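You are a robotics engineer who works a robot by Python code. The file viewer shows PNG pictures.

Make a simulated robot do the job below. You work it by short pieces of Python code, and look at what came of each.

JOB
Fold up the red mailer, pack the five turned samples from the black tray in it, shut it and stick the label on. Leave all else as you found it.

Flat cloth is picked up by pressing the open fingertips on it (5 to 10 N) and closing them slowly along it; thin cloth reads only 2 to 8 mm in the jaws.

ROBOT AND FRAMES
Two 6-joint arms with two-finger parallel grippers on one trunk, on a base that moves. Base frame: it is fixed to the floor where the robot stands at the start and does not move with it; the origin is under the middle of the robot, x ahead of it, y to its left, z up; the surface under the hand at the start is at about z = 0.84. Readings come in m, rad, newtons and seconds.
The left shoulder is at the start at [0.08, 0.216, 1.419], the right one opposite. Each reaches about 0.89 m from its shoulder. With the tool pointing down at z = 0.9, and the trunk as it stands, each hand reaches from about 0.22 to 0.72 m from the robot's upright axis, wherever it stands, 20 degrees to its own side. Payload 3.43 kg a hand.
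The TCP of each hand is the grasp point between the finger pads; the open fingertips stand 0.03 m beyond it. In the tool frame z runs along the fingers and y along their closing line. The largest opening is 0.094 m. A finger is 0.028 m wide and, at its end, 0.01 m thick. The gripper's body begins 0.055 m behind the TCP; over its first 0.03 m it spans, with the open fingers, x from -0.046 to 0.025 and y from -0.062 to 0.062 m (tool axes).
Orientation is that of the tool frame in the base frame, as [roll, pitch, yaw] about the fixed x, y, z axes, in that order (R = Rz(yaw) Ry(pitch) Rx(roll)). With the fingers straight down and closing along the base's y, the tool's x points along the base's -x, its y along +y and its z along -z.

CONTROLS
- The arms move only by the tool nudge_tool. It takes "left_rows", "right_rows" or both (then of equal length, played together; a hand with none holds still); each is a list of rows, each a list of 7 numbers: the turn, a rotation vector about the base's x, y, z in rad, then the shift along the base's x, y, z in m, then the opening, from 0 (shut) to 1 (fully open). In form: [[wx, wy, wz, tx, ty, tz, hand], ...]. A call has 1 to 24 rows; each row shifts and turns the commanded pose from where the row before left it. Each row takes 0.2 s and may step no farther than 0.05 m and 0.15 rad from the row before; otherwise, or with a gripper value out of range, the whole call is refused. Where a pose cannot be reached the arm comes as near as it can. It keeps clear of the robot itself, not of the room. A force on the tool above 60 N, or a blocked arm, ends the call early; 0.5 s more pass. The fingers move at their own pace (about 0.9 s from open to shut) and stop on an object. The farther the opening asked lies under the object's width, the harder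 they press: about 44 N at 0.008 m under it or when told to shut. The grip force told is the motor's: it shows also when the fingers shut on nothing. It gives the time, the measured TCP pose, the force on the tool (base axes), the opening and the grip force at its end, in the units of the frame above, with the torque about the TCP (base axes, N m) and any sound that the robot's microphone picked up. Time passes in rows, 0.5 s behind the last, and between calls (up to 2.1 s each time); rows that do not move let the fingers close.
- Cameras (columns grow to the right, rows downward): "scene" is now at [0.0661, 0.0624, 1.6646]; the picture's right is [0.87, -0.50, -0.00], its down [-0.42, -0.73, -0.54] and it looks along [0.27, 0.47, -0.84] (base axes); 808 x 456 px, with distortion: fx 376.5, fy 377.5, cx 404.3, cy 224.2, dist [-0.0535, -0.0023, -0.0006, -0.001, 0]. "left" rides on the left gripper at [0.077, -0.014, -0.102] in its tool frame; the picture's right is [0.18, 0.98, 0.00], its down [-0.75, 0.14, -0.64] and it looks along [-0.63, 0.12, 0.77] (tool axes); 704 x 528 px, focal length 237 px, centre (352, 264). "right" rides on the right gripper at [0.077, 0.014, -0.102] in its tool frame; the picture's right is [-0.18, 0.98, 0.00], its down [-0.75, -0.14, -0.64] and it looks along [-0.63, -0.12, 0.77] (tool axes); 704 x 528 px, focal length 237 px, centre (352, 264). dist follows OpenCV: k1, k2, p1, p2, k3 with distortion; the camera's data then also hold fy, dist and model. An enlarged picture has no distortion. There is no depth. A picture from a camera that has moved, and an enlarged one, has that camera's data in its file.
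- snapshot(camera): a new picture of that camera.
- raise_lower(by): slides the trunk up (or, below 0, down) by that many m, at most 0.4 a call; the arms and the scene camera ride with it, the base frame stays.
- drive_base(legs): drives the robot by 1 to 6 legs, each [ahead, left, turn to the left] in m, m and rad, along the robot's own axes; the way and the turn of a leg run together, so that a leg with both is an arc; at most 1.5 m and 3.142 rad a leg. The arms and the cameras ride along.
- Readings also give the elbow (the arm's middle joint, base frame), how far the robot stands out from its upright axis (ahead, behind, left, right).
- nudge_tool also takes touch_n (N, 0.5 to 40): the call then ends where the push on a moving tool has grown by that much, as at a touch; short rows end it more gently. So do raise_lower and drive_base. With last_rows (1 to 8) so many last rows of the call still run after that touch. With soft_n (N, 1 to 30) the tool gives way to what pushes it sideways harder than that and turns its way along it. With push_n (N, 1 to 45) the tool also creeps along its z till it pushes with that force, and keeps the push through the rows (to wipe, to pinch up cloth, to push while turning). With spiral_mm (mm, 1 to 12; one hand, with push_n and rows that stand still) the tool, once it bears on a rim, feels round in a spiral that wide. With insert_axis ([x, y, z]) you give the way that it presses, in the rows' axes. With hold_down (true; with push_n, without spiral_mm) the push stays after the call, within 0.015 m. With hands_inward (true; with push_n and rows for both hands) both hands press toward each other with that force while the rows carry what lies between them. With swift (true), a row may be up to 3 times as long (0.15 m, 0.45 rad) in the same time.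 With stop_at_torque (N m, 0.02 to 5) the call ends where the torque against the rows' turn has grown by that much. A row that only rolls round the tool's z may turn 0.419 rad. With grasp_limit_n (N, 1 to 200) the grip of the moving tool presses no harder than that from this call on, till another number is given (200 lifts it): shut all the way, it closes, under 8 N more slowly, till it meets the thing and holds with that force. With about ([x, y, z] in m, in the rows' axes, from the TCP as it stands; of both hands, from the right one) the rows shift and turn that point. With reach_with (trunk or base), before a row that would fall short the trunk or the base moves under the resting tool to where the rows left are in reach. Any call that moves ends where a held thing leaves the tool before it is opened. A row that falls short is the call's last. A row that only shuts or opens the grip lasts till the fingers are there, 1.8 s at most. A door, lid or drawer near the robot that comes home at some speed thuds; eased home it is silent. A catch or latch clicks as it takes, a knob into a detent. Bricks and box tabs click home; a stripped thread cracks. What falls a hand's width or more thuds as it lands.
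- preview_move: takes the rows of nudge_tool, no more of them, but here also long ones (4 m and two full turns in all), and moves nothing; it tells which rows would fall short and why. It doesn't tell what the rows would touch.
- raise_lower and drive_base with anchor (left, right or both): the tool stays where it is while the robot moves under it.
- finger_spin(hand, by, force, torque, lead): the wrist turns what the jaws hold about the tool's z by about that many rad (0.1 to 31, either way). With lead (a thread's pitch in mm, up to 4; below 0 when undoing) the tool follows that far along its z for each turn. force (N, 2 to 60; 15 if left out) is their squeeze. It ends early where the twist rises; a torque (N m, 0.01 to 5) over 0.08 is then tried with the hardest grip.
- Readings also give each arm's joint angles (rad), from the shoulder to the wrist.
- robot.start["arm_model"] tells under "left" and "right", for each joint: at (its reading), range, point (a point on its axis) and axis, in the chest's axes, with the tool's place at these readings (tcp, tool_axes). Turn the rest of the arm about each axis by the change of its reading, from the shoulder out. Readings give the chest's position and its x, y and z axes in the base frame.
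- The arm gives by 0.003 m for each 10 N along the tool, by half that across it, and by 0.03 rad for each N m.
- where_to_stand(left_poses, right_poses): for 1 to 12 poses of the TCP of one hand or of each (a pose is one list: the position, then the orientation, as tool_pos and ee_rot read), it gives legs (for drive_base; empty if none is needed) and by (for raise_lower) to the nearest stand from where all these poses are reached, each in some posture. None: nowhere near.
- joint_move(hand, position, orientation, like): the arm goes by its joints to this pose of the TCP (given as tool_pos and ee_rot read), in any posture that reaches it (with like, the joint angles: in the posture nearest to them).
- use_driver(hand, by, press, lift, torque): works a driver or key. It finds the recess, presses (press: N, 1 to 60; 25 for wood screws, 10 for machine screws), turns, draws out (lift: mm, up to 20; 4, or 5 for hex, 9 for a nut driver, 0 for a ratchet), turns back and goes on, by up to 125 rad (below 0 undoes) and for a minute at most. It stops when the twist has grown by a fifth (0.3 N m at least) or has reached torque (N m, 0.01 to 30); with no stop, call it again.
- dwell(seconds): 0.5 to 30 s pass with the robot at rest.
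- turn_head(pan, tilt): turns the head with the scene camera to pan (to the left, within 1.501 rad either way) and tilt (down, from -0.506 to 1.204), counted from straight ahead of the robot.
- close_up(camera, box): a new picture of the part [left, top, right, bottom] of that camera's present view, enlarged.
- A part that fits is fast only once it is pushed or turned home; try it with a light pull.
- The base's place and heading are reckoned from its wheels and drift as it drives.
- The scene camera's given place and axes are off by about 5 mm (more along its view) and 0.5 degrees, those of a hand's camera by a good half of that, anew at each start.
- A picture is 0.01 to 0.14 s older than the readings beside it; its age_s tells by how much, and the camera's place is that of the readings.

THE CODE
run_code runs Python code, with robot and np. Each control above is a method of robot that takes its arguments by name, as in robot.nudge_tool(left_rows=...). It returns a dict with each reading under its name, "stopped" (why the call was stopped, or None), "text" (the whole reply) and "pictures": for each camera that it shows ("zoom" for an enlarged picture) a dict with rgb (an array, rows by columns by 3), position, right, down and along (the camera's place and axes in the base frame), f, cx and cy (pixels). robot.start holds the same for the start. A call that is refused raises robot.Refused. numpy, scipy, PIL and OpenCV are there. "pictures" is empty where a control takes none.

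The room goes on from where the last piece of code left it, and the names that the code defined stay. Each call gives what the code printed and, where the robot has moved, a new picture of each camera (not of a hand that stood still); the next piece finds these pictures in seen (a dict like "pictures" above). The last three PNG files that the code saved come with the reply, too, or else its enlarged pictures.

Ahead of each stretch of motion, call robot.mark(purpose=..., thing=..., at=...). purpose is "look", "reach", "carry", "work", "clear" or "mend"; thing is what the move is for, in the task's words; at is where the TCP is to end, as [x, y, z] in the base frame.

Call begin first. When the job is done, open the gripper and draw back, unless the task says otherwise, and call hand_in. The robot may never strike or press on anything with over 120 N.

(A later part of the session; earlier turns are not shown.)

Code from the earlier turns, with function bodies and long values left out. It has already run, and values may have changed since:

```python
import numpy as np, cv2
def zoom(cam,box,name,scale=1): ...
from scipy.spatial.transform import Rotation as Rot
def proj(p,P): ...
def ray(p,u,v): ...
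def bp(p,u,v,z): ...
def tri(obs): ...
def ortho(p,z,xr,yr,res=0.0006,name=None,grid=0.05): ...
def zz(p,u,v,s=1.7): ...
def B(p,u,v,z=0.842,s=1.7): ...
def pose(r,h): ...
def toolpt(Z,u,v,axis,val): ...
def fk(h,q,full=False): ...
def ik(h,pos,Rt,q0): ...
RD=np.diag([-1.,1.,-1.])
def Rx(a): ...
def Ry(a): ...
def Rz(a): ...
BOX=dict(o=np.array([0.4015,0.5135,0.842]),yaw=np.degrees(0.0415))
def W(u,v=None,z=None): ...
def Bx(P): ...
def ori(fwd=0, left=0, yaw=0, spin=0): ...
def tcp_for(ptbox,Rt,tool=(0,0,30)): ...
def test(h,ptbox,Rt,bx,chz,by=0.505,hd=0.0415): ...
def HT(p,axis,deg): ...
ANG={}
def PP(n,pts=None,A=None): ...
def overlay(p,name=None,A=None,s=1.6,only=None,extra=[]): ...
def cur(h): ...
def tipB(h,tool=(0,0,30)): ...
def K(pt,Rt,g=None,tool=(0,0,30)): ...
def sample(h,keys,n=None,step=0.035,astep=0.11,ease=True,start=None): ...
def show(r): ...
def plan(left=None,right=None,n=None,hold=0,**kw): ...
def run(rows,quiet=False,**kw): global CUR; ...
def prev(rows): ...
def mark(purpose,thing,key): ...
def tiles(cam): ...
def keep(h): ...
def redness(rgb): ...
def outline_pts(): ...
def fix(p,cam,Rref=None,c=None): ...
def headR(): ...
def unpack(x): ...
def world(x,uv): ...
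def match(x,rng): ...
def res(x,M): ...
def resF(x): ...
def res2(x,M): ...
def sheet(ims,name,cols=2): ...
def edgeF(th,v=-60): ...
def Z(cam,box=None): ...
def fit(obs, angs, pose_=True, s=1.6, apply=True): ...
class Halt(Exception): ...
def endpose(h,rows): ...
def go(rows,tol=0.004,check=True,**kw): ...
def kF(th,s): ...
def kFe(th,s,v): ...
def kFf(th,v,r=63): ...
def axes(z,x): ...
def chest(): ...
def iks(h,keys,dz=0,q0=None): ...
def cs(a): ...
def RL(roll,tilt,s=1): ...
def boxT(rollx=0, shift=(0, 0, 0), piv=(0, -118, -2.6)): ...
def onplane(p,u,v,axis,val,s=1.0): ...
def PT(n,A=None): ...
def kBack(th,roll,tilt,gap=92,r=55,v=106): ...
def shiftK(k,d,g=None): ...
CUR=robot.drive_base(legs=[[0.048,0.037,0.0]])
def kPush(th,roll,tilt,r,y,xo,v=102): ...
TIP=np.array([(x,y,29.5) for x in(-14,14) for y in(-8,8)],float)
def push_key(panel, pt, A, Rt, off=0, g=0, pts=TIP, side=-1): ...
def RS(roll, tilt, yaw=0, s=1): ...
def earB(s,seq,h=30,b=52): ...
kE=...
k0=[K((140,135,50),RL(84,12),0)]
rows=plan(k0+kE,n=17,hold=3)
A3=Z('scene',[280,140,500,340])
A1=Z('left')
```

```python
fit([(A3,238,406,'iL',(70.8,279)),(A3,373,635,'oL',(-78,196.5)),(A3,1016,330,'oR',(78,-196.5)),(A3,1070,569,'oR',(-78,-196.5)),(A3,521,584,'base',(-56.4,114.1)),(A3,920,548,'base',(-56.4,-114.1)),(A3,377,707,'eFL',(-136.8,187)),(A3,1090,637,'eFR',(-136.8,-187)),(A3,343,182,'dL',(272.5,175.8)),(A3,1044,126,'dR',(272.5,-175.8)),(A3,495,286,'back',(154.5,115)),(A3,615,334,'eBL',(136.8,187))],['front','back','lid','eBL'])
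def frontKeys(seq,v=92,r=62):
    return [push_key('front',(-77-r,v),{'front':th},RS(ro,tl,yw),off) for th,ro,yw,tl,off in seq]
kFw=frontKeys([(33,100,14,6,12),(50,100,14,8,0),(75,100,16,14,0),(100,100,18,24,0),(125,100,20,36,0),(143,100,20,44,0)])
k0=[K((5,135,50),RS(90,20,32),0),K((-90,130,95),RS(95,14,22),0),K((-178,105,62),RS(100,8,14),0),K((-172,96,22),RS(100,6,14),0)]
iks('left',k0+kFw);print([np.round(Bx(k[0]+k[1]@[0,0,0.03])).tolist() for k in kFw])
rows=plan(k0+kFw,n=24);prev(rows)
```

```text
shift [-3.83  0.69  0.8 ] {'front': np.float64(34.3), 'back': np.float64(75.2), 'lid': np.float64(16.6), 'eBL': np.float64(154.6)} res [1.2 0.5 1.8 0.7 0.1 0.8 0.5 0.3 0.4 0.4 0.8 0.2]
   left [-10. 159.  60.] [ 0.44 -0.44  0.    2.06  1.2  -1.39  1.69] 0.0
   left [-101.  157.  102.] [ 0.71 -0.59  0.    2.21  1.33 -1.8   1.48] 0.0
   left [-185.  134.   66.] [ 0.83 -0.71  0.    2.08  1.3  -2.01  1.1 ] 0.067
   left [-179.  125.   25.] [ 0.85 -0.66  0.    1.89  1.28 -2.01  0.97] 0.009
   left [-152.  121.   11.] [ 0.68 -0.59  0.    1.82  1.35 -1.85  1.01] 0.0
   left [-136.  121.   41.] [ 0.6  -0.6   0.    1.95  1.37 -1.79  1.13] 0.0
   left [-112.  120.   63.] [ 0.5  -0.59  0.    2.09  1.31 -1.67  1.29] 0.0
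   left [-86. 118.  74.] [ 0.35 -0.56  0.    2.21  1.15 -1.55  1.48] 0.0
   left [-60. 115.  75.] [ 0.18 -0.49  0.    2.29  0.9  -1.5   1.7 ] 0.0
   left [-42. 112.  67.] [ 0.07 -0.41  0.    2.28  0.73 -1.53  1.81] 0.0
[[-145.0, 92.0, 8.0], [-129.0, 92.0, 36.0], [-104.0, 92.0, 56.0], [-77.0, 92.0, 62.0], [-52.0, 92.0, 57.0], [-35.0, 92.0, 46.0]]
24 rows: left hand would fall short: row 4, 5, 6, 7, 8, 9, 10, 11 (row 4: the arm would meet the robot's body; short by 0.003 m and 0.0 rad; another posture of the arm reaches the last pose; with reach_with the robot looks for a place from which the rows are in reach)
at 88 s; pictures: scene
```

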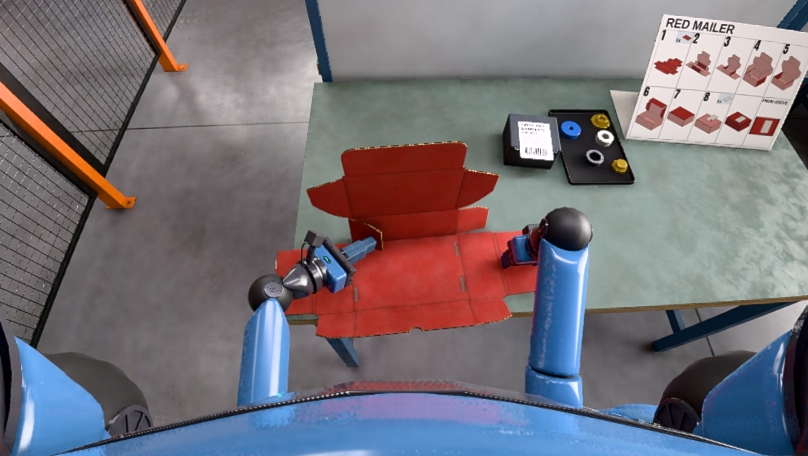

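```python
def baseB():
    x,y,hd=CUR['robot x, y, heading'];return Bx([x,y,0.844])[:2],np.degrees(hd)-BOX['yaw']
print(baseB())
def emu(keys,uv,dyaw=0,dz=0):
    # keys as they would lie to the robot if it stood at box place uv, square to the box
    x,y,hd=CUR['robot x, y, heading'];n=W(uv[0],uv[1],0);Rr=Rz(np.degrees(hd)-BOX['yaw']-dyaw)
    return [(Rr@(k[0]-[n[0],n[1],dz])+[x,y,0],Rr@k[1],k[2]) for k in keys]
def prevkeys(h,keys):
    rows=[];p,R=cur(h)
    for k in keys: rows.append([*map(float,Rot.from_matrix(k[1]@R.T).as_rotvec()),*map(float,k[0]-p),0.0]);p,R=k[0],k[1]
    print(robot.preview_move(**{h+'_rows':rows})['text'])
k0=[K((-50,150,65),RS(90,18,22),0),K((-110,130,90),RS(95,12,16),0),K((-176,105,60),RS(100,6,12),0),K((-172,96,22),RS(100,6,12),0)]
for uv in((-450,0),(-470,0)):
    ks=emu(k0+kFw,uv);iks('left',ks[2:5]);prevkeys('left',ks)
    prevkeys('right',emu(earB(-1,[(-13,86,0,18,10),(45,90,6,20,0),(105,87,25,20,0)]),uv))
```

```text
(array([-398.21659576,   51.78293865]), np.float64(-5.642813173093424))
   left [-119.  159.   63.] [ 0.67 -0.46  0.    1.92  1.4  -2.01  1.23] 0.025
   left [-115.  150.   25.] [ 0.64 -0.43  0.    1.78  1.36 -1.97  1.12] 0.0
   left [-90. 143.  11.] [ 0.56 -0.38  0.    1.71  1.38 -1.85  1.11] 0.0
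left hand would fall short: row 2, 3, 4, 5, 6, 7 (row 2: the arm would meet the robot's body; short by 0.024 m and 0.07 rad; another posture of the arm reaches the last pose; with reach_with the robot looks for a place from which the rows are in reach)
right hand would fall short: row 1 (row 1: joint 5 at its end (1 is at the shoulder); short by 0.109 m and 1.484 rad; another posture of the arm reaches the last pose; with reach_with the robot looks for a place from which the rows are in reach)
   left [-99. 157.  63.] [ 0.63 -0.41  0.    1.89  1.42 -1.98  1.26] 0.0
   left [-96. 148.  25.] [ 0.58 -0.38  0.    1.76  1.38 -1.91  1.15] 0.0
   left [-70. 141.  11.] [ 0.51 -0.34  0.    1.68  1.4  -1.8   1.13] 0.0
left hand would fall short: row 3, 4, 5, 6 (row 3: the arm would meet the robot's body; short by 0.068 m and 0.157 rad; another posture of the arm reaches the last pose; with reach_with the robot looks for a place from which the rows are in reach)
right hand would fall short: row 1 (row 1: joint 5 at its end (1 is at the shoulder); short by 0.119 m and 1.449 rad; another posture of the arm reaches the last pose; with reach_with the robot looks for a place from which the rows are in reach)
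at 88 s; pictures: scene
```

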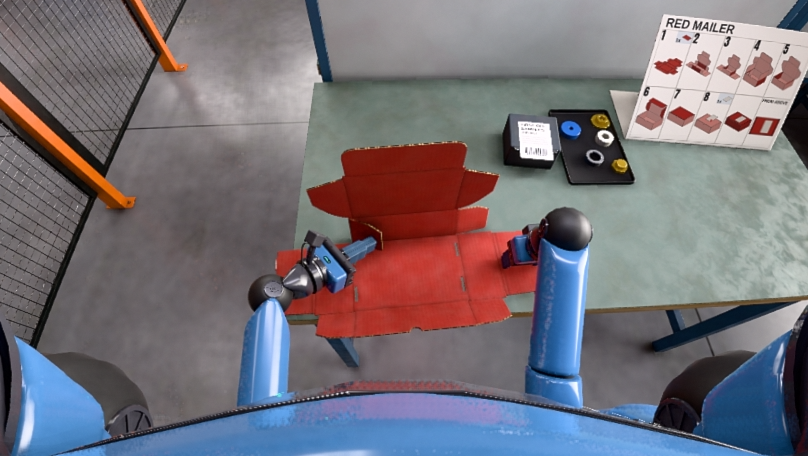

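```python
def edge_key(th,Rt,s,v=100,off=0):
    # the rear finger's back on the front wall's top edge, s from the fingertip
    return K(PP('front',[(-154.5,v,-2.6)],{'front':th})[0],Rt,0,(0,-8.7-off,30-s))
import io,contextlib
for tl,yw in((40,0),(40,10),(48,5),(55,10),(35,5)):
    Rt=RS(92,tl,yw)
    ks=[K((0,140,55),RS(90,30,22),0),K((-90,115,85),Rt,0),K((-160,100,70),Rt,0),edge_key(34,Rt,24,off=9),edge_key(45,Rt,21),edge_key(65,Rt,18)]+[push_key('front',(-77-62,90),{'front':th},RS(92,max(tl,45),yw+5)) for th in(90,120,143)]
    print(tl,yw,end=' ');prevkeys('left',ks)
iks('left',ks)
```

```text
40 0 every row is in reach
40 10 left hand would fall short: row 3 (row 3: the arm would meet the robot's body; short by 0.041 m and 0.0 rad; another posture of the arm reaches the last pose; with reach_with the robot looks for a place from which the rows are in reach)
48 5 every row is in reach
55 10 left hand would fall short: row 3 (row 3: joint 3 at its end (1 is at the shoulder); short by 0.025 m and 0.0 rad; another posture of the arm reaches the last pose; with reach_with the robot looks for a place from which the rows are in reach)
35 5 left hand would fall short: row 3, 4, 5 (row 3: the arm would meet the robot's body; short by 0.062 m and 0.0 rad; another posture of the arm reaches the last pose; with reach_with the robot looks for a place from which the rows are in reach)
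   left [-10. 164.  70.] [ 0.41 -0.34  0.    2.12  1.04 -1.62  1.79] 0.0
   left [-92. 139. 102.] [ 0.36 -0.42  0.    2.33  1.02 -1.9   1.72] 0.0
   left [-162.  124.   87.] [ 0.38 -0.66  0.    2.4   0.98 -1.83  1.56] 0.0
   left [-160.  104.   44.] [ 0.22 -0.67  0.    2.27  0.96 -1.62  1.54] 0.0
   left [-142.  107.   57.] [ 0.22 -0.61  0.    2.29  0.96 -1.67  1.6 ] 0.0
   left [-120.  109.   75.] [ 0.22 -0.54  0.    2.31  0.97 -1.72  1.67] 0.0
   left [-91. 111.  82.] [ 0.08 -0.47  0.    2.38  0.77 -1.68  1.9 ] 0.0
   left [-60. 111.  80.] [ 0.08 -0.37  0.    2.31  0.78 -1.71  1.91] 0.0
   left [-39. 111.  67.] [ 0.09 -0.32  0.    2.23  0.77 -1.69  1.9 ] 0.0
at 88 s; pictures: scene
```

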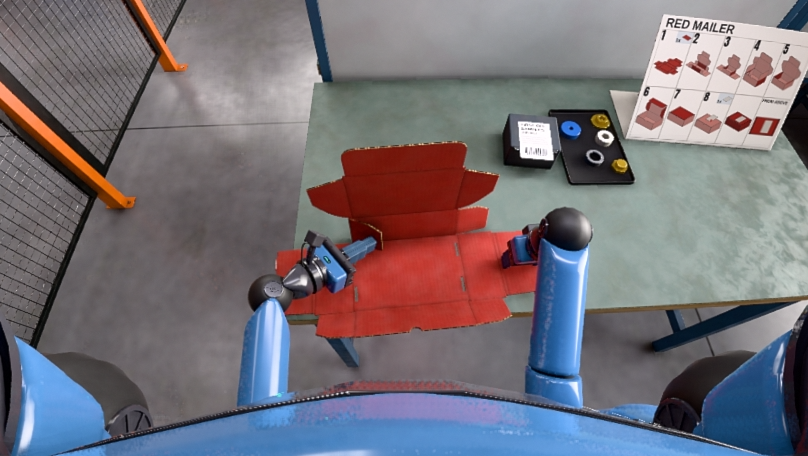

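```python
Rt=RS(92,48,5)
def edge_key(th,Rt,s,v=98,off=0): return K(PP('front',[(-154.5,v,-2.6)],{'front':th})[0],Rt,0,(0,-13.5-off,30-s))
k0=[K((18,118,40),RS(90,24,28),0),K((-15,142,58),RS(91,32,18),0),K((-95,118,85),Rt,0),K((-160,96,70),Rt,0),edge_key(34,Rt,36,off=8)]
mark('reach','red mailer: front wall',k0[-1])
go(plan(k0,step=0.032))
ANG.update(eBL=88,back=80)
A3=Z('scene',[280,140,500,340]);overlay(A3,'z1.png')
```

```text
t=92.3 stopped=None
left tip [-161.7   73.1   15.4] F [-0.   1.2  0.7] T [0.01, -0.03, 0.03] open 0.0000 grip 34.5
right tip [  -0.4 -240.2    1.9] F [-2.3 -3.6 37.1] T [-0.03, 0.35, 0.37] open 0.0546 grip 0.1
left joints allow a turn about the tool's z of: [4.712, -1.047]
chest z 1.339
at 92 s; pictures: scene, left, z1.png
```

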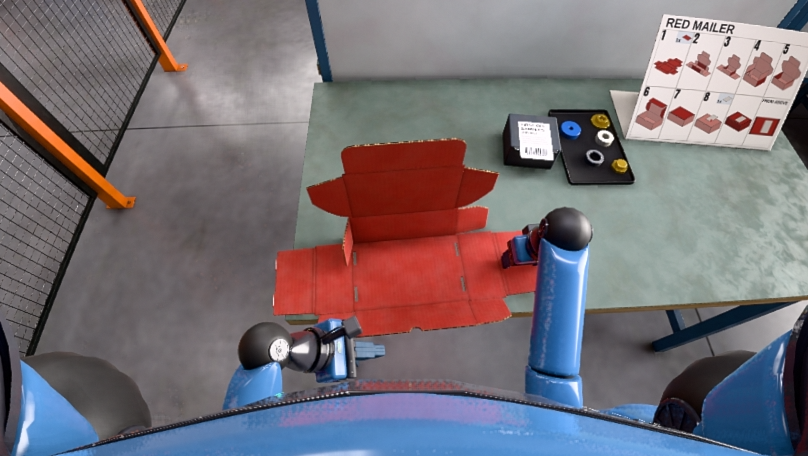

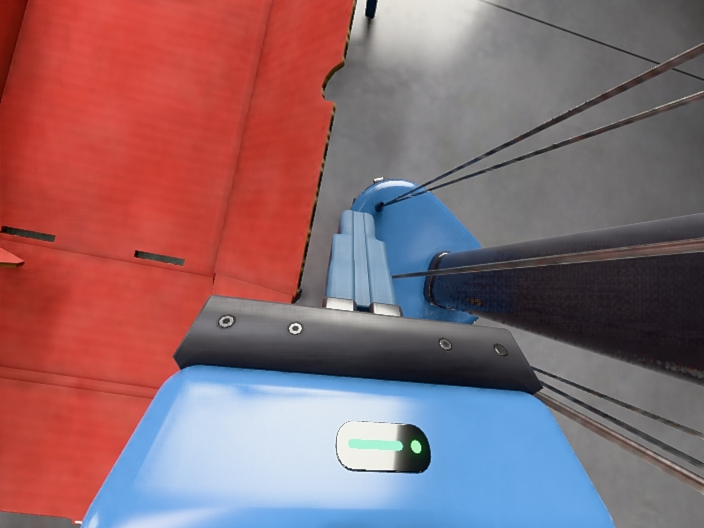

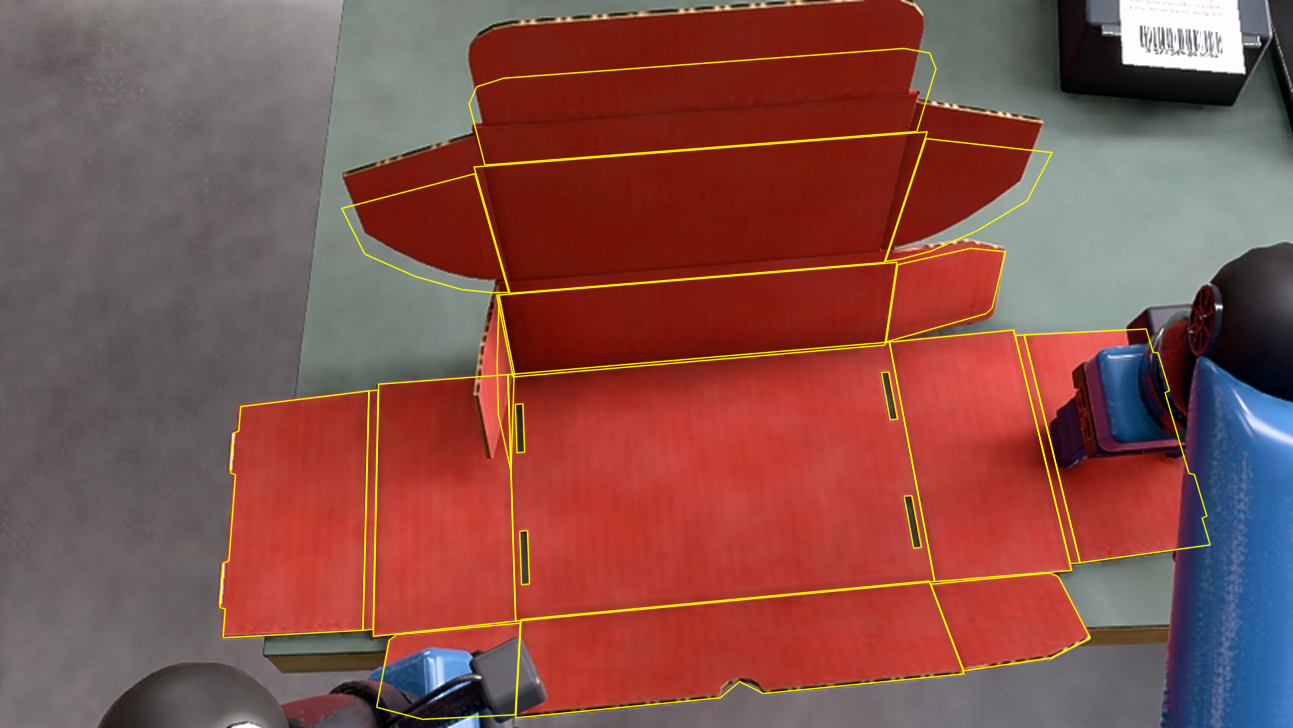

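```python
ANG.update(eBL=78,back=73)
Rt2=RS(92,48,10)
kFw=[edge_key(40,Rt,33),edge_key(52,Rt,29),edge_key(68,Rt,25)]+[push_key('front',(-77-62,86),{'front':th},Rt2) for th in(90,110,130,150)]
mark('work','red mailer: crease the front wall',kFw[-1])
go(plan(kFw,n=12,hold=4),tol=0.015)
ANG.update(front=144)
A3=Z('scene',[280,180,500,340]);overlay(A3,'z1.png');A2=Z('right');overlay(A2,'z2.png',s=1.3)
```

```text
t=95.6 stopped=None
left tip [-30.   86.5  42.1] F [-5.9  0.8  4.5] T [-0.03, 0.13, -0.07] open 0.0000 grip 33.8
right tip [   1.4 -240.     1.3] F [ 3.1 -1.1 35.9] T [0.01, 0.18, -0.54] open 0.0546 grip 0.0
left joints allow a turn about the tool's z of: [4.887, -1.047]
chest z 1.341
at 96 s; pictures: scene, left, z1.png, z2.png
```

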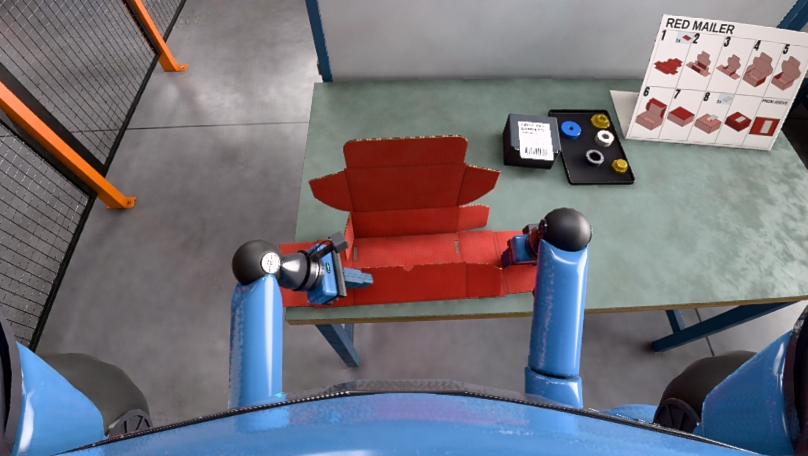

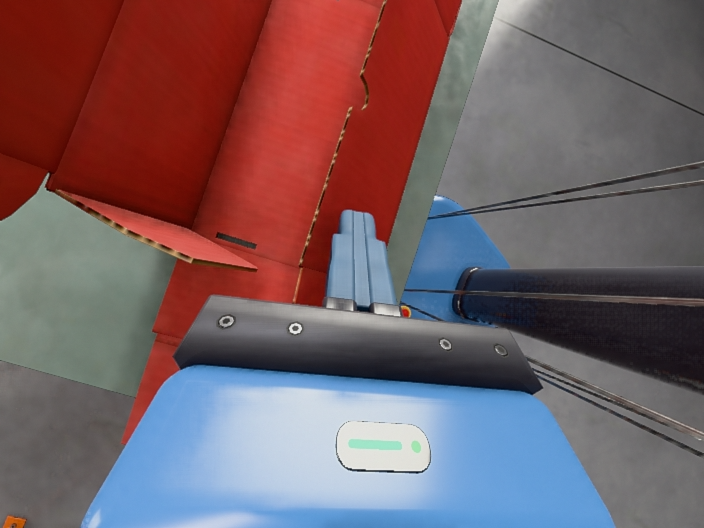

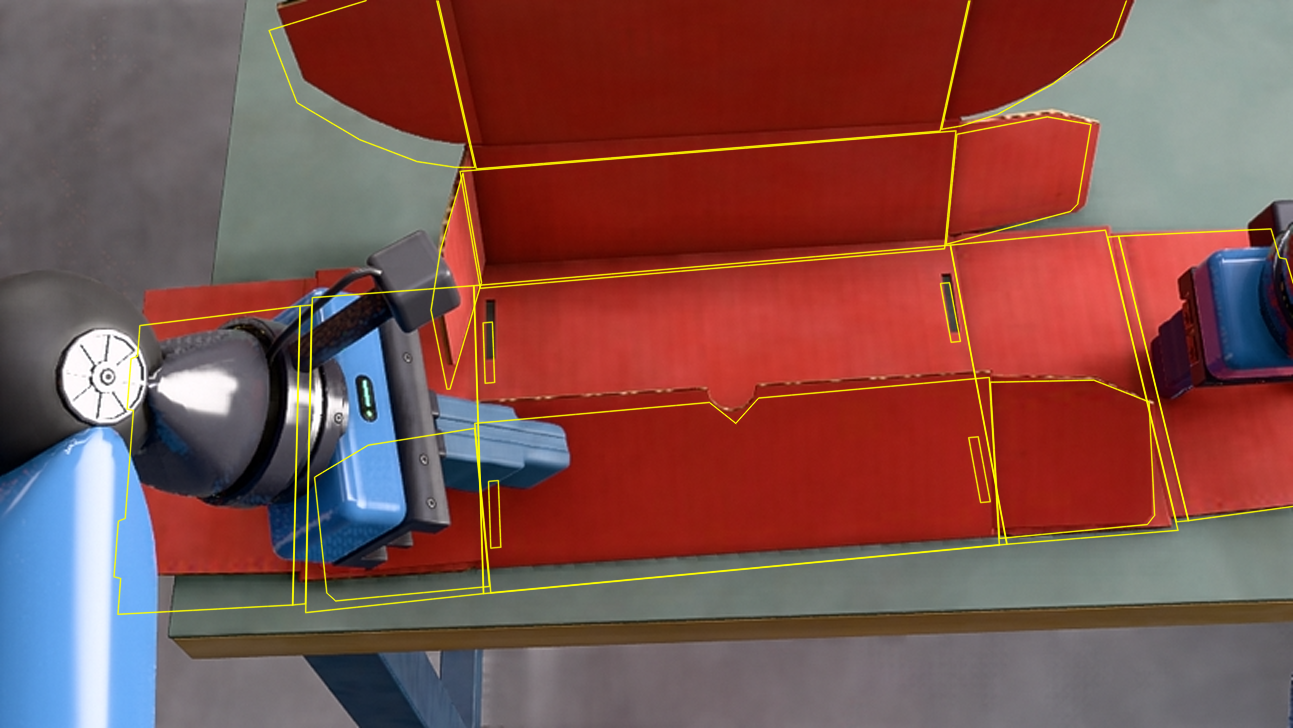

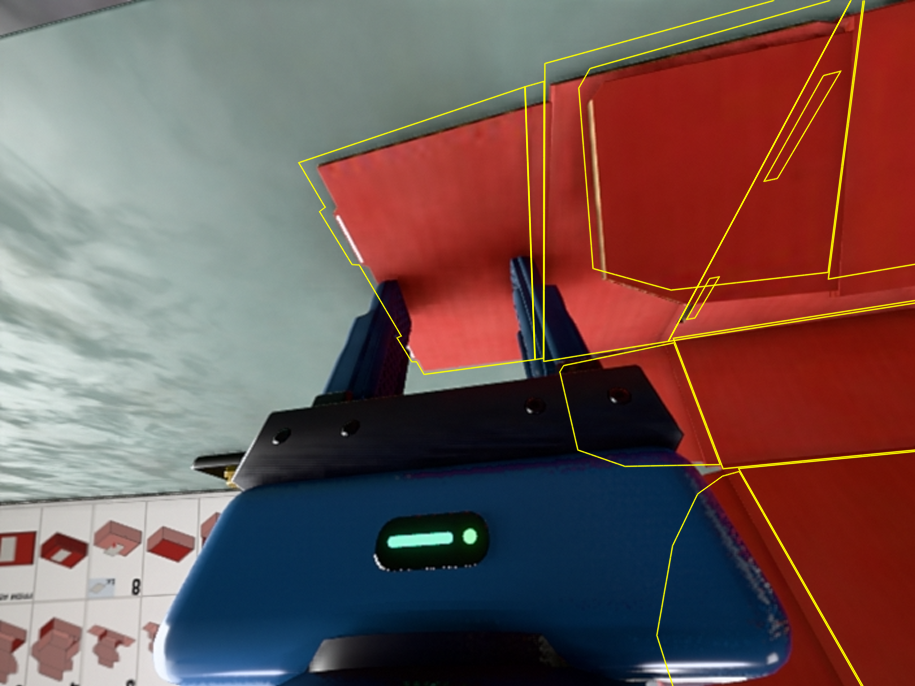

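```python
fit([(A3,145,292,'iL',(70.8,279)),(A3,317,271,'oL',(78,196.5)),(A3,300,580,'oL',(-78,196.5)),(A3,1108,226,'oR',(78,-196.5)),(A3,1172,526,'oR',(-78,-196.5)),(A3,486,301,'base',(56.4,114.1)),(A3,951,274,'base',(56.4,-114.1)),(A3,708,390,'front',(-154.5,11)),(A3,755,386,'front',(-154.5,-11)),(A3,1099,123,'eBR',(136.8,-187)),(A3,466,146,'back',(154.5,115))],['front','back'])
print(BOX,baseB())
Rt2=RS(92,48,10);RE=RS(90,58,0)
k1=[push_key('front',(-77-62,86),{'front':th},Rt2) for th in(125,105,85)]+[K((-122,105,54),RS(91,54,4),0),K((-122,165,48),RE,0)]
iks('left',k1[-2:])
mark('clear','red mailer: front wall, on to the front left ear',k1[-1])
go(plan(k1,n=9),tol=0.008)
ANG.update(front=73)
```

```text
shift [ 8.    1.17 -1.93] {'front': np.float64(137.8), 'back': np.float64(72.9)} res [0.9 0.6 0.1 0.7 0.8 0.4 0.2 0.7 0.6 1.7 1. ]
{'o': array([0.39965938, 0.54904832, 0.844     ]), 'yaw': np.float64(5.774309264545424)} (array([-407.80805776,   37.97401205]), np.float64(-3.711661202074461))
   left [-123.  123.   78.] [ 0.04 -0.45  0.    2.42  0.65 -1.84  1.86] 0.0
   left [-122.  181.   73.] [ 0.27 -0.42  0.    2.4   0.61 -2.01  1.63] 0.029
Traceback (most recent call last):
  File "code65", line 8, in <module>
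    go(plan(k1,n=9),tol=0.008)
    ~~^^^^^^^^^^^^^^^^^^^^^^^^
  File "code25", line 10, in go
    if 'every row is in reach' not in t: raise Halt(t)
                                         ^^^^^^^^^^^^^
Halt: left hand would fall short: row 9 (row 9: joint 5 at its end (1 is at the shoulder); short by 0.004 m and 0.0 rad; the last pose is in reach with the trunk moved by 0.05 m; with reach_with the robot looks for a place from which the rows are in reach)
at 96 s; pictures: scene
```

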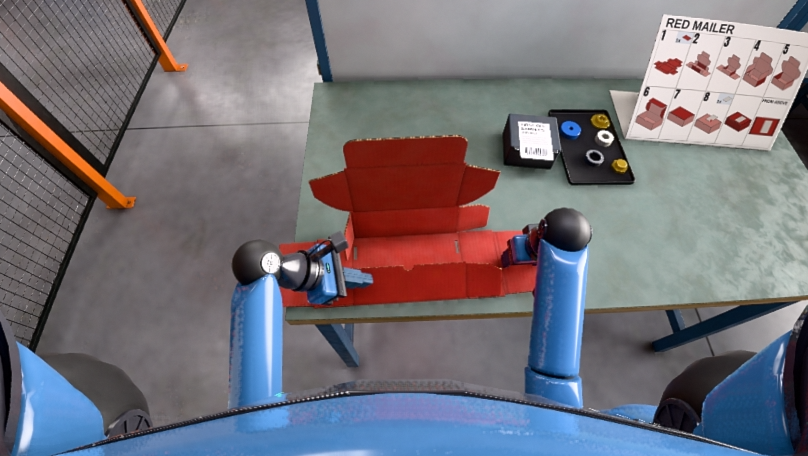

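```python
Rt2=RS(92,48,10);RE=RS(90,58,8)
k=[push_key('front',(-77-62,86),{'front':153},Rt2)]
mark('work','red mailer: crease the front wall',k[-1])
go(plan(k,n=3,hold=2),tol=0.015)
k1=[push_key('front',(-77-62,86),{'front':th},Rt2) for th in(130,108,86)]+[K((-120,105,54),RS(91,54,8),0),K((-120,163,48),RE,0)]
mark('clear','red mailer: front wall, on to the front left ear',k1[-1])
go(plan(k1,n=9),tol=0.015)
ANG.update(front=73)
A3=Z('scene',[280,180,500,340]);overlay(A3,'z1.png')
```

```text
t=96.7 stopped=None
left tip [-28.2  84.9  39.6] F [-8.7 -1.3 10.7] T [-0.1, 0.15, -0.1] open 0.0000 grip 34.1
right tip [   1.6 -240.1    1.3] F [ 4.3  0.3 35.4] T [0.05, 0.11, -0.75] open 0.0545 grip 0.0
left joints allow a turn about the tool's z of: [4.887, -1.047]
chest z 1.341
t=99.0 stopped=None
left tip [-118.6  163.1   43.5] F [0.7 0.2 0.8] T [-0.05, 0.03, 0.0] open 0.0000 grip 34.7
right tip [   1.6 -240.1    1.1] F [ 1.1 -0.1 37.4] T [0.04, 0.2, -0.65] open 0.0545 grip 0.1
left joints allow a turn about the tool's z of: [4.712, -1.222]
chest z 1.341
at 99 s; pictures: scene, left, z1.png
```

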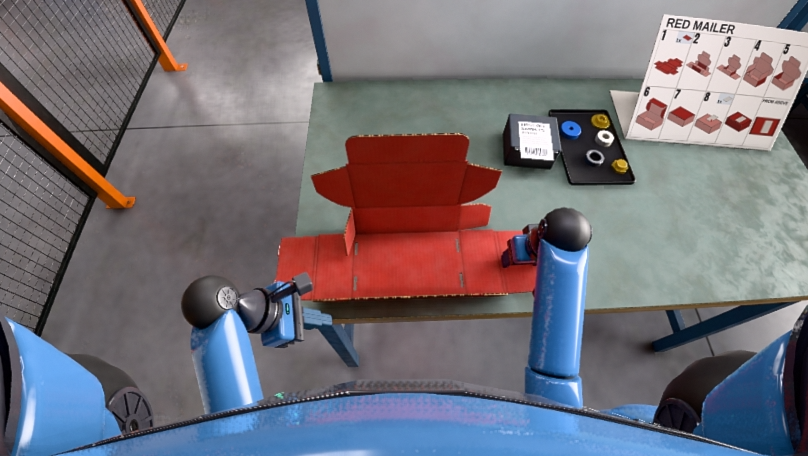

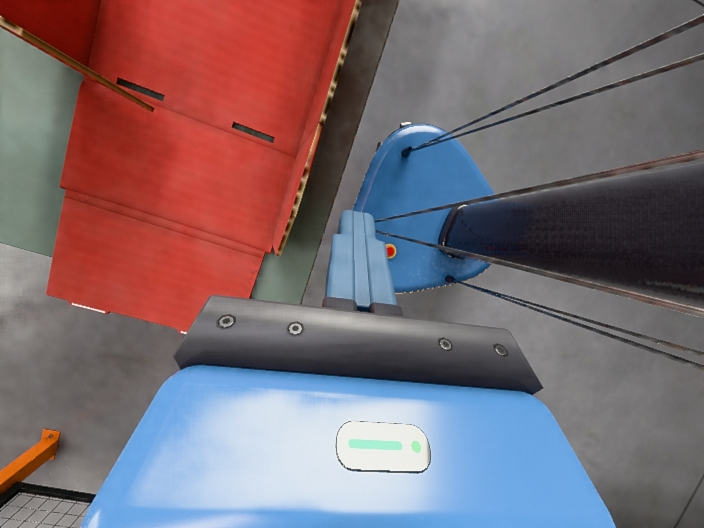

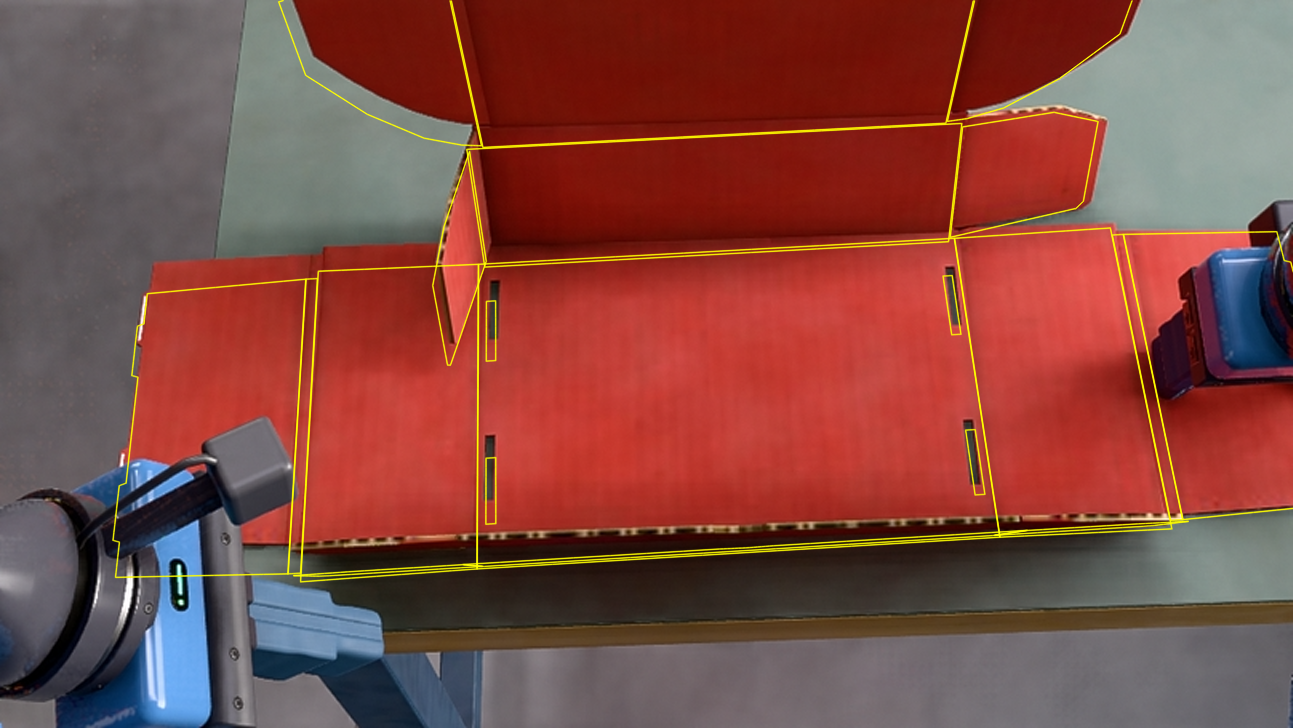

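```python
robot.mark(purpose='reach',thing='red mailer: front wall, to hold it upright',at=[float(a) for a in cur('right')[0]+[0,0,0.1]])
CUR=robot.raise_lower(by=0.10,anchor='left');show(CUR)
A3=Z('scene',[280,170,520,340]);overlay(A3,'z1.png')
```

```text
t=101.0 stopped=None
left tip [-115.3  161.6   42.6] F [-0.8 -0.1  0.1] T [-0.01, -0.01, 0.01] open 0.0000 grip 34.1
right tip [  -0.  -239.5   83.2] F [-0.3 -0.3 -0.2] T [0.0, 0.03, 0.03] open 0.0546 grip 0.2
chest z 1.437
at 101 s; pictures: scene, right, z1.png
```

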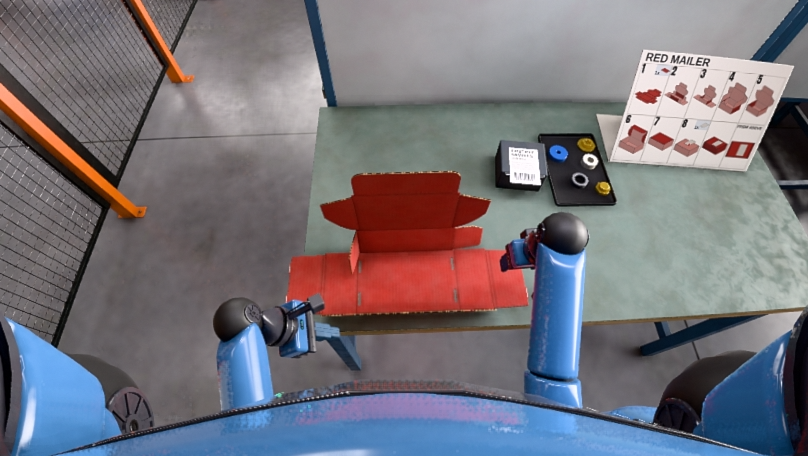

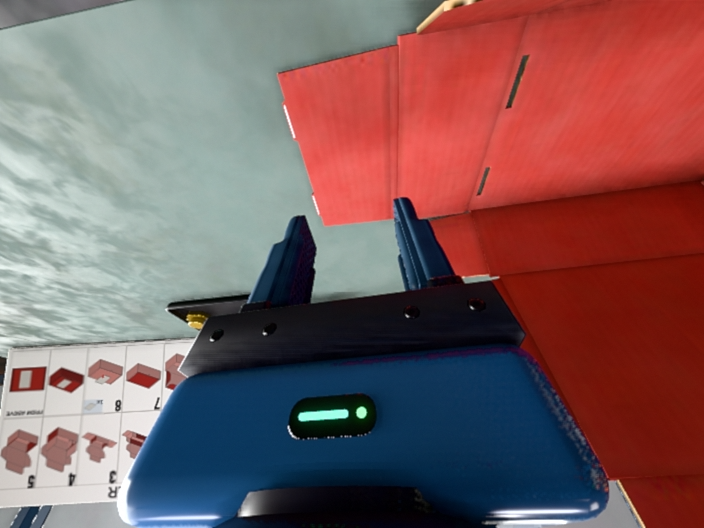

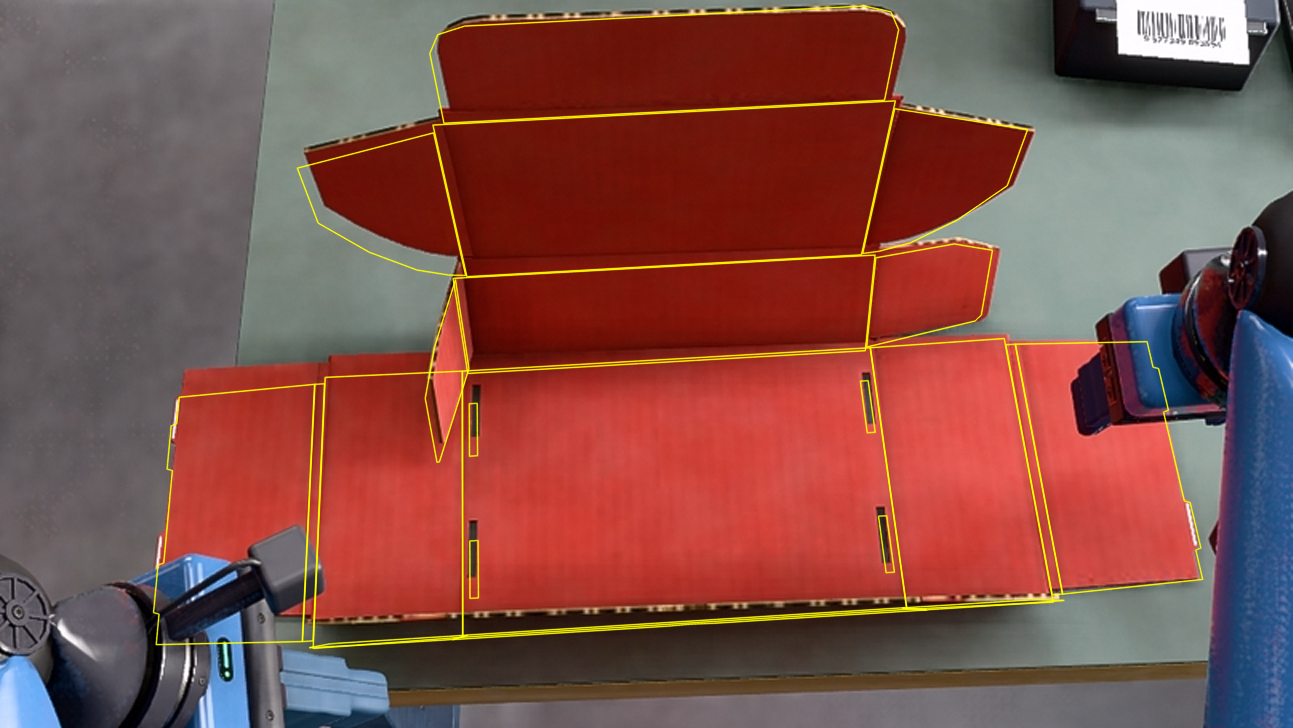

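```python
fit([(A3,184,370,'iL',(70.8,279)),(A3,330,355,'oL',(78,196.5)),(A3,1008,335,'oR',(78,-196.5)),(A3,1199,579,'iR',(-70.8,-279)),(A3,473,385,'base',(56.4,114.1)),(A3,870,373,'base',(56.4,-114.1)),(A3,470,521,'base',(-24.6,114.1)),(A3,304,151,'dL',(272.5,175.8)),(A3,1034,129,'dR',(272.5,-175.8)),(A3,999,249,'eBR',(136.8,-187)),(A3,458,259,'back',(154.5,115)),(A3,441,444,'eBL',(84,187)),(A3,663,608,'front',(-154.5,11,-1.3)),(A3,702,607,'front',(-154.5,-11,-1.3))],['front','back','lid','eBL'])
print(BOX,baseB());overlay(A3,'z1.png')
VG=-35
def pinchF(th,r=38,lean=15,g=None):
    Rb=Rz(BOX['yaw']);Rt=Rb@Ry(th-90)@Rx(lean)@Rz(90)@RD
    return K(PP('front',[(-77-r,VG,-1.3)],{'front':th})[0],Rt,g)
th=ANG['front']
kR=[K((-50,-150,108),ori(14,10,spin=45),0.45),pinchF(th,100,g=0.4),pinchF(th,g=0.35)]
iks('right',kR+[pinchF(89)]);rows=plan(right=kR,astep=0.125);prev(rows)
```

```text
shift [ 7.82  0.59 -1.74] {'front': np.float64(74.3), 'back': np.float64(73.9), 'lid': np.float64(16.7), 'eBL': np.float64(79.4)} res [0.9 0.2 0.3 0.7 0.5 0.  0.9 0.6 0.5 1.3 1.2 0.4 1.1 2. ]
{'o': array([0.40747651, 0.54963416, 0.844     ]), 'yaw': np.float64(4.031331469176704)} (array([-416.61336622,   25.51771777]), np.float64(-1.968683406705741))
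   right [ -57. -155.  137.] [-0.06 -0.3   0.    2.29  0.17 -1.74 -0.69] 0.0
   right [-112.  -43.  123.] [-0.55 -0.41  0.    2.31  0.1  -1.53 -1.08] 0.0
   right [-95. -43.  63.] [-0.51 -0.39  0.    2.11  0.11 -1.36 -1.13] 0.0
   right [-78. -43.  66.] [-0.4  -0.21  0.    2.    0.24 -1.67 -1.17] 0.0
17 rows: every row is in reach
at 101 s; pictures: scene, z1.png
```

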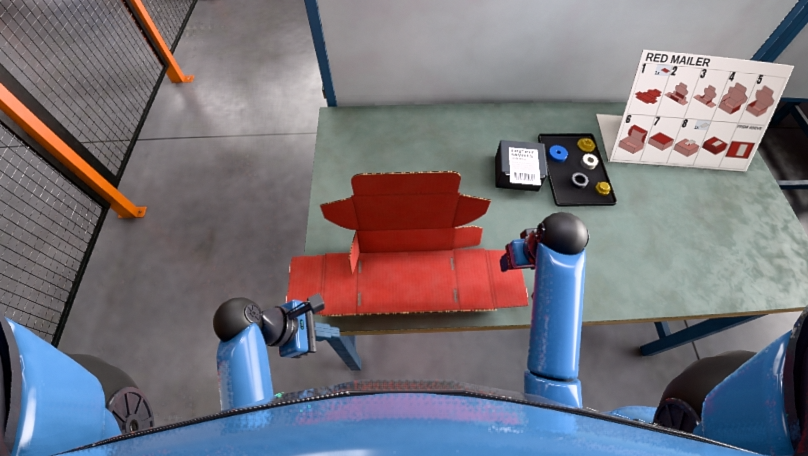

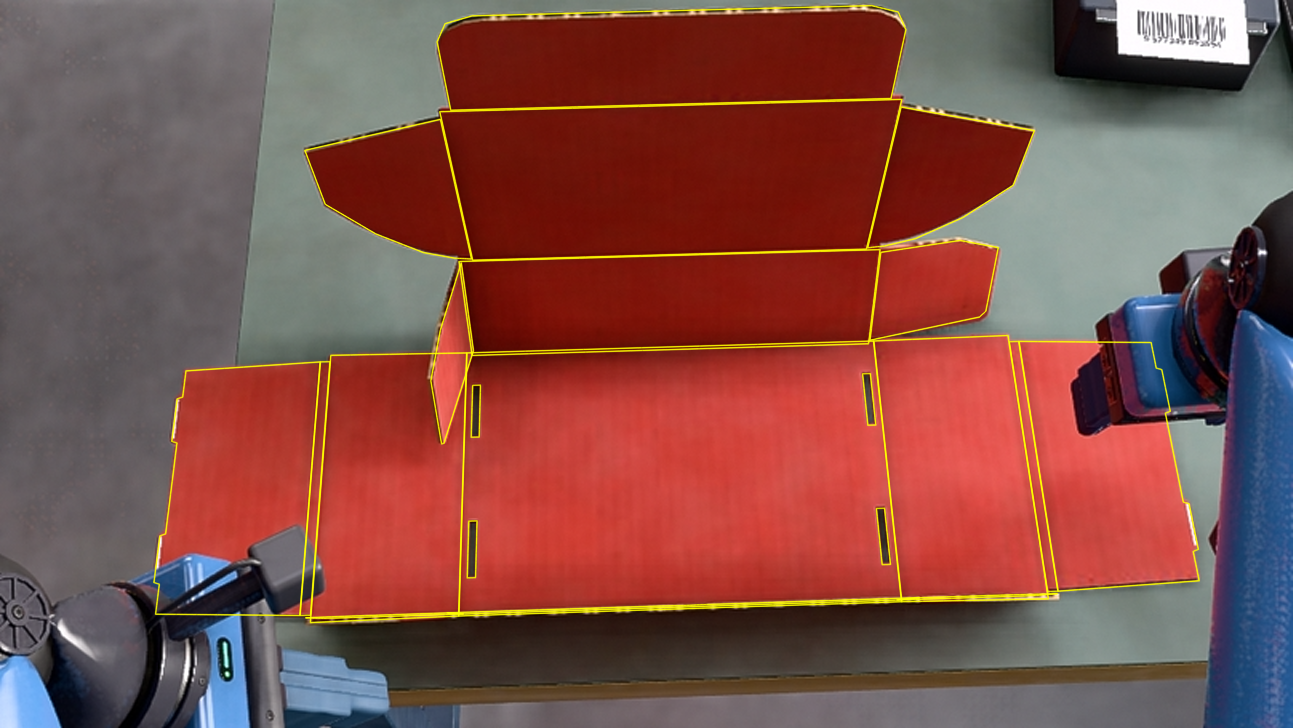

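```python
kR=[K((-50,-150,108),ori(14,10,spin=45),0.45),pinchF(th,100,g=0.4),pinchF(th,30,g=0.35)]
rows=plan(right=kR,astep=0.125);rows['right_rows']+=[[0,0,0,0,0,0,0]]
mark('reach','red mailer: pinch the front wall',kR[-1])
go(rows)
k=[pinchF(82,30,g=0),pinchF(89,30,g=0)]
mark('work','red mailer: hold the front wall upright',k[-1])
go(plan(right=k,n=4))
run({'right_rows':[[0,0,0,0,0,0,0]]*3},push_n=18,insert_axis=[0,0,-1],hold_down=True)
ANG.update(front=89)
A3=Z('scene',[280,170,520,340]);overlay(A3,'z1.png');A1=Z('left');overlay(A1,'z2.png',s=1.3)
```

```text
t=107.9 stopped=None
left tip [-128.1  157.9   42.5] F [ 0.2 -0.2 -1. ] T [0.03, -0.01, -0.01] open 0.0000 grip 33.9
right tip [-83.7 -34.8  29. ] F [ 0.8 -0.6  1.5] T [-0.05, -0.03, -0.02] open 0.0072 grip 36.9
right joints allow a turn about the tool's z of: [4.014, -1.745]
chest z 1.437
t=109.1 stopped=None
left tip [-128.   157.8   42.5] F [ 0.7  0.3 -0.5] T [-0.03, 0.02, -0.02] open 0.0000 grip 34.2
right tip [-78.1 -34.8  30.4] F [-0.  -0.3  5.1] T [0.16, -0.04, -0.02] open 0.0072 grip 37.2
right joints allow a turn about the tool's z of: [4.189, -1.745]
chest z 1.437
t=109.8 stopped=None
left tip [-128.7  158.4   43.2] F [-0.4  0.2  0. ] T [0.0, 0.0, -0.02] open 0.0000 grip 34.2
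right tip [-77.9 -34.8  30.4] F [-2.1 -0.9 17.9] T [0.11, 0.01, 0.0] open 0.0072 grip 36.6
right joints allow a turn about the tool's z of: [4.189, -1.745]
chest z 1.438
at 110 s; pictures: scene, right, z1.png, z2.png
```

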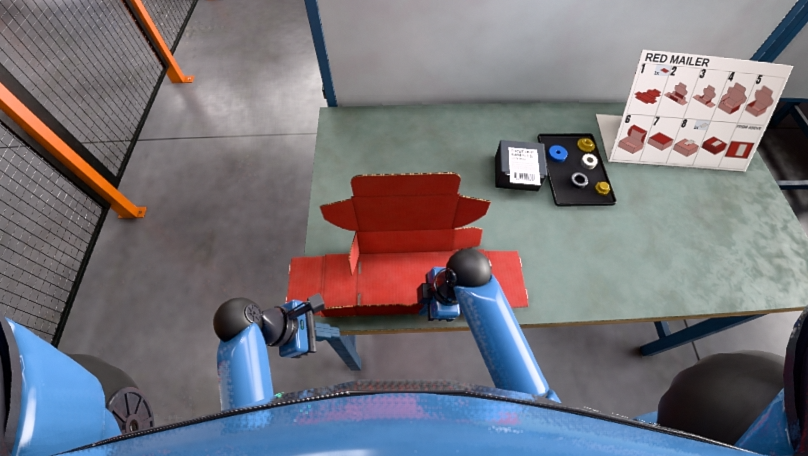

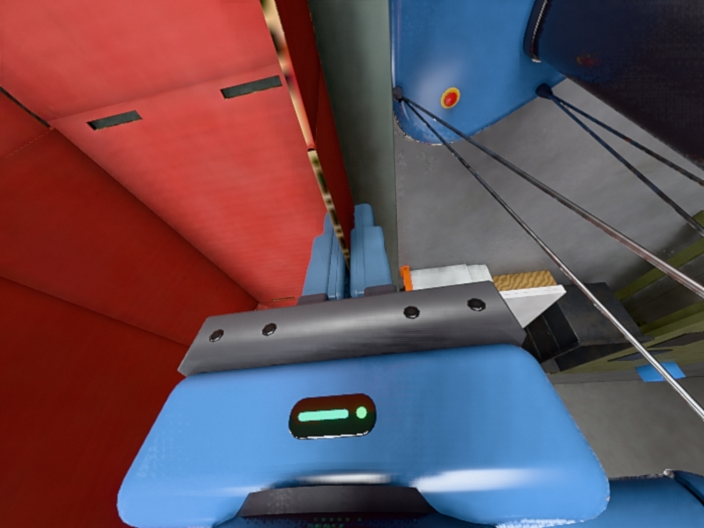

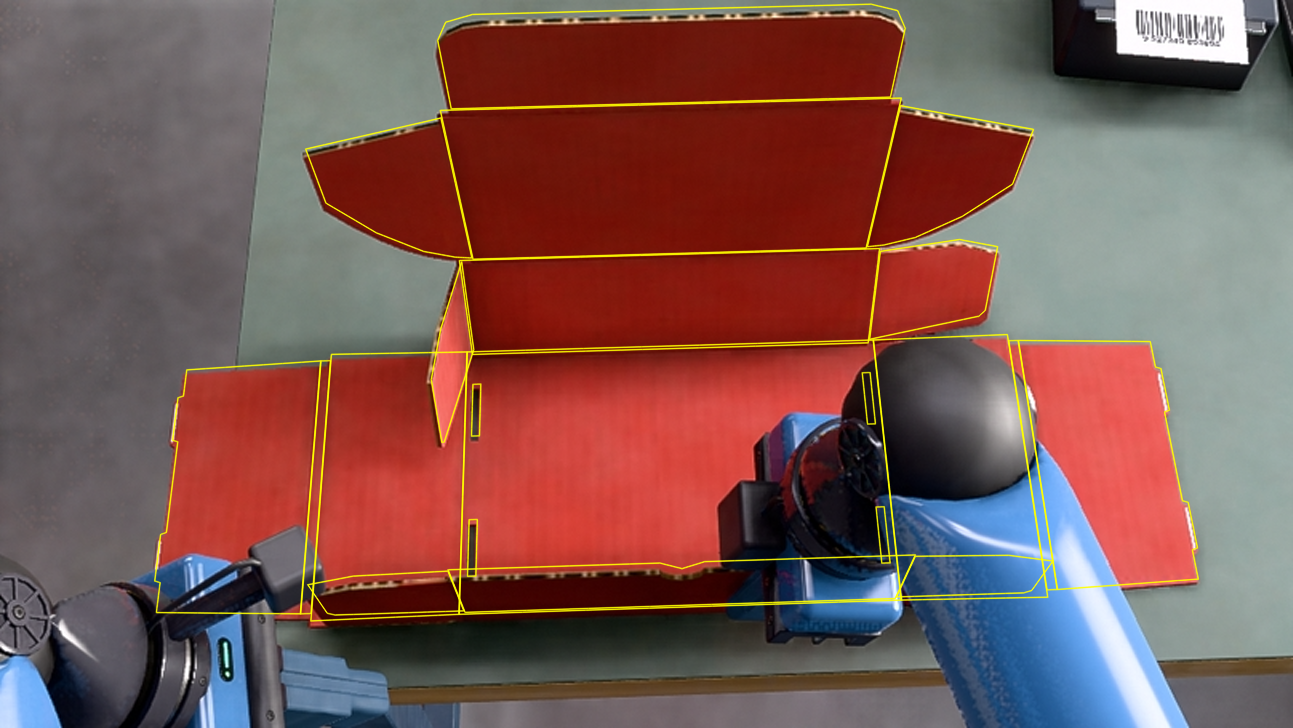

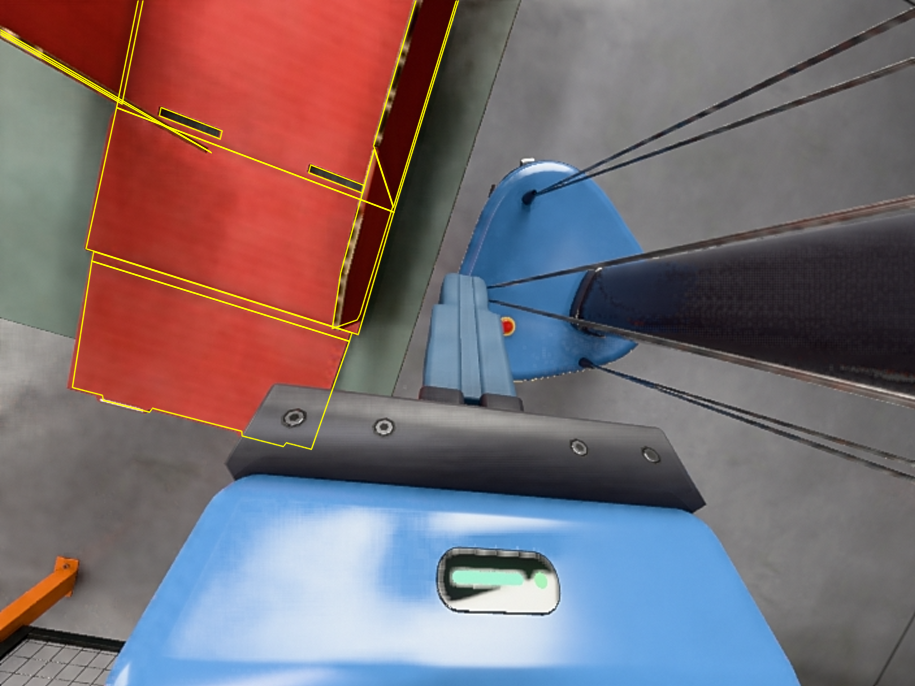

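```python
ANG.update(front=87.5);BOX['o']+=Rz(BOX['yaw'])@np.array([-0.001,0,0])
def earF(s,seq,h=42,b=50):
    n='eF'+('L' if s>0 else 'R')
    return [push_key(n,(-77-h,s*(115.3+b)),{n:ph},RS(90,tl,yw,s),off) for ph,yw,tl,off in seq]
kE=earF(1,[(0,8,58,4),(25,6,58,0),(55,3,58,0),(85,0,58,0),(115,-2,58,0),(140,-5,58,0),(160,-8,58,0)])
iks('left',kE)
mark('work','red mailer: fold the front left ear in',kE[-1])
go(plan(kE,n=13,hold=2),tol=0.008)
ANG.update(eFL=160)
A3=Z('scene',[280,200,480,340]);overlay(A3,'z1.png')
```

```text
left [-96. 181.  65.] [ 0.27 -0.37  0.    2.05  0.56 -1.71  1.54] 0.0
   left [-72. 183.  66.] [ 0.25 -0.3   0.    1.99  0.56 -1.74  1.54] 0.0
   left [-48. 173.  67.] [ 0.2  -0.22  0.    1.93  0.56 -1.75  1.55] 0.0
   left [-30. 149.  68.] [ 0.11 -0.16  0.    1.88  0.57 -1.74  1.59] 0.0
   left [-27. 124.  68.] [ 0.02 -0.14  0.    1.87  0.56 -1.71  1.63] 0.0
   left [-34. 102.  68.] [-0.05 -0.15  0.    1.87  0.56 -1.7   1.65] 0.0
   left [-47.  89.  67.] [-0.1  -0.16  0.    1.88  0.56 -1.7   1.65] 0.0
t=113.8 stopped=None
left tip [-49.6  73.2  42.5] F [ 1.4 -0.5 -1. ] T [-0.01, 0.03, 0.06] open 0.0000 grip 34.4
right tip [-76.8 -34.7  30.4] F [-1.9 -2.5 18.2] T [0.09, -0.02, -0.04] open 0.0072 grip 36.5
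left joints allow a turn about the tool's z of: [4.538, -1.222]
chest z 1.438
at 114 s; pictures: scene, left, z1.png
```

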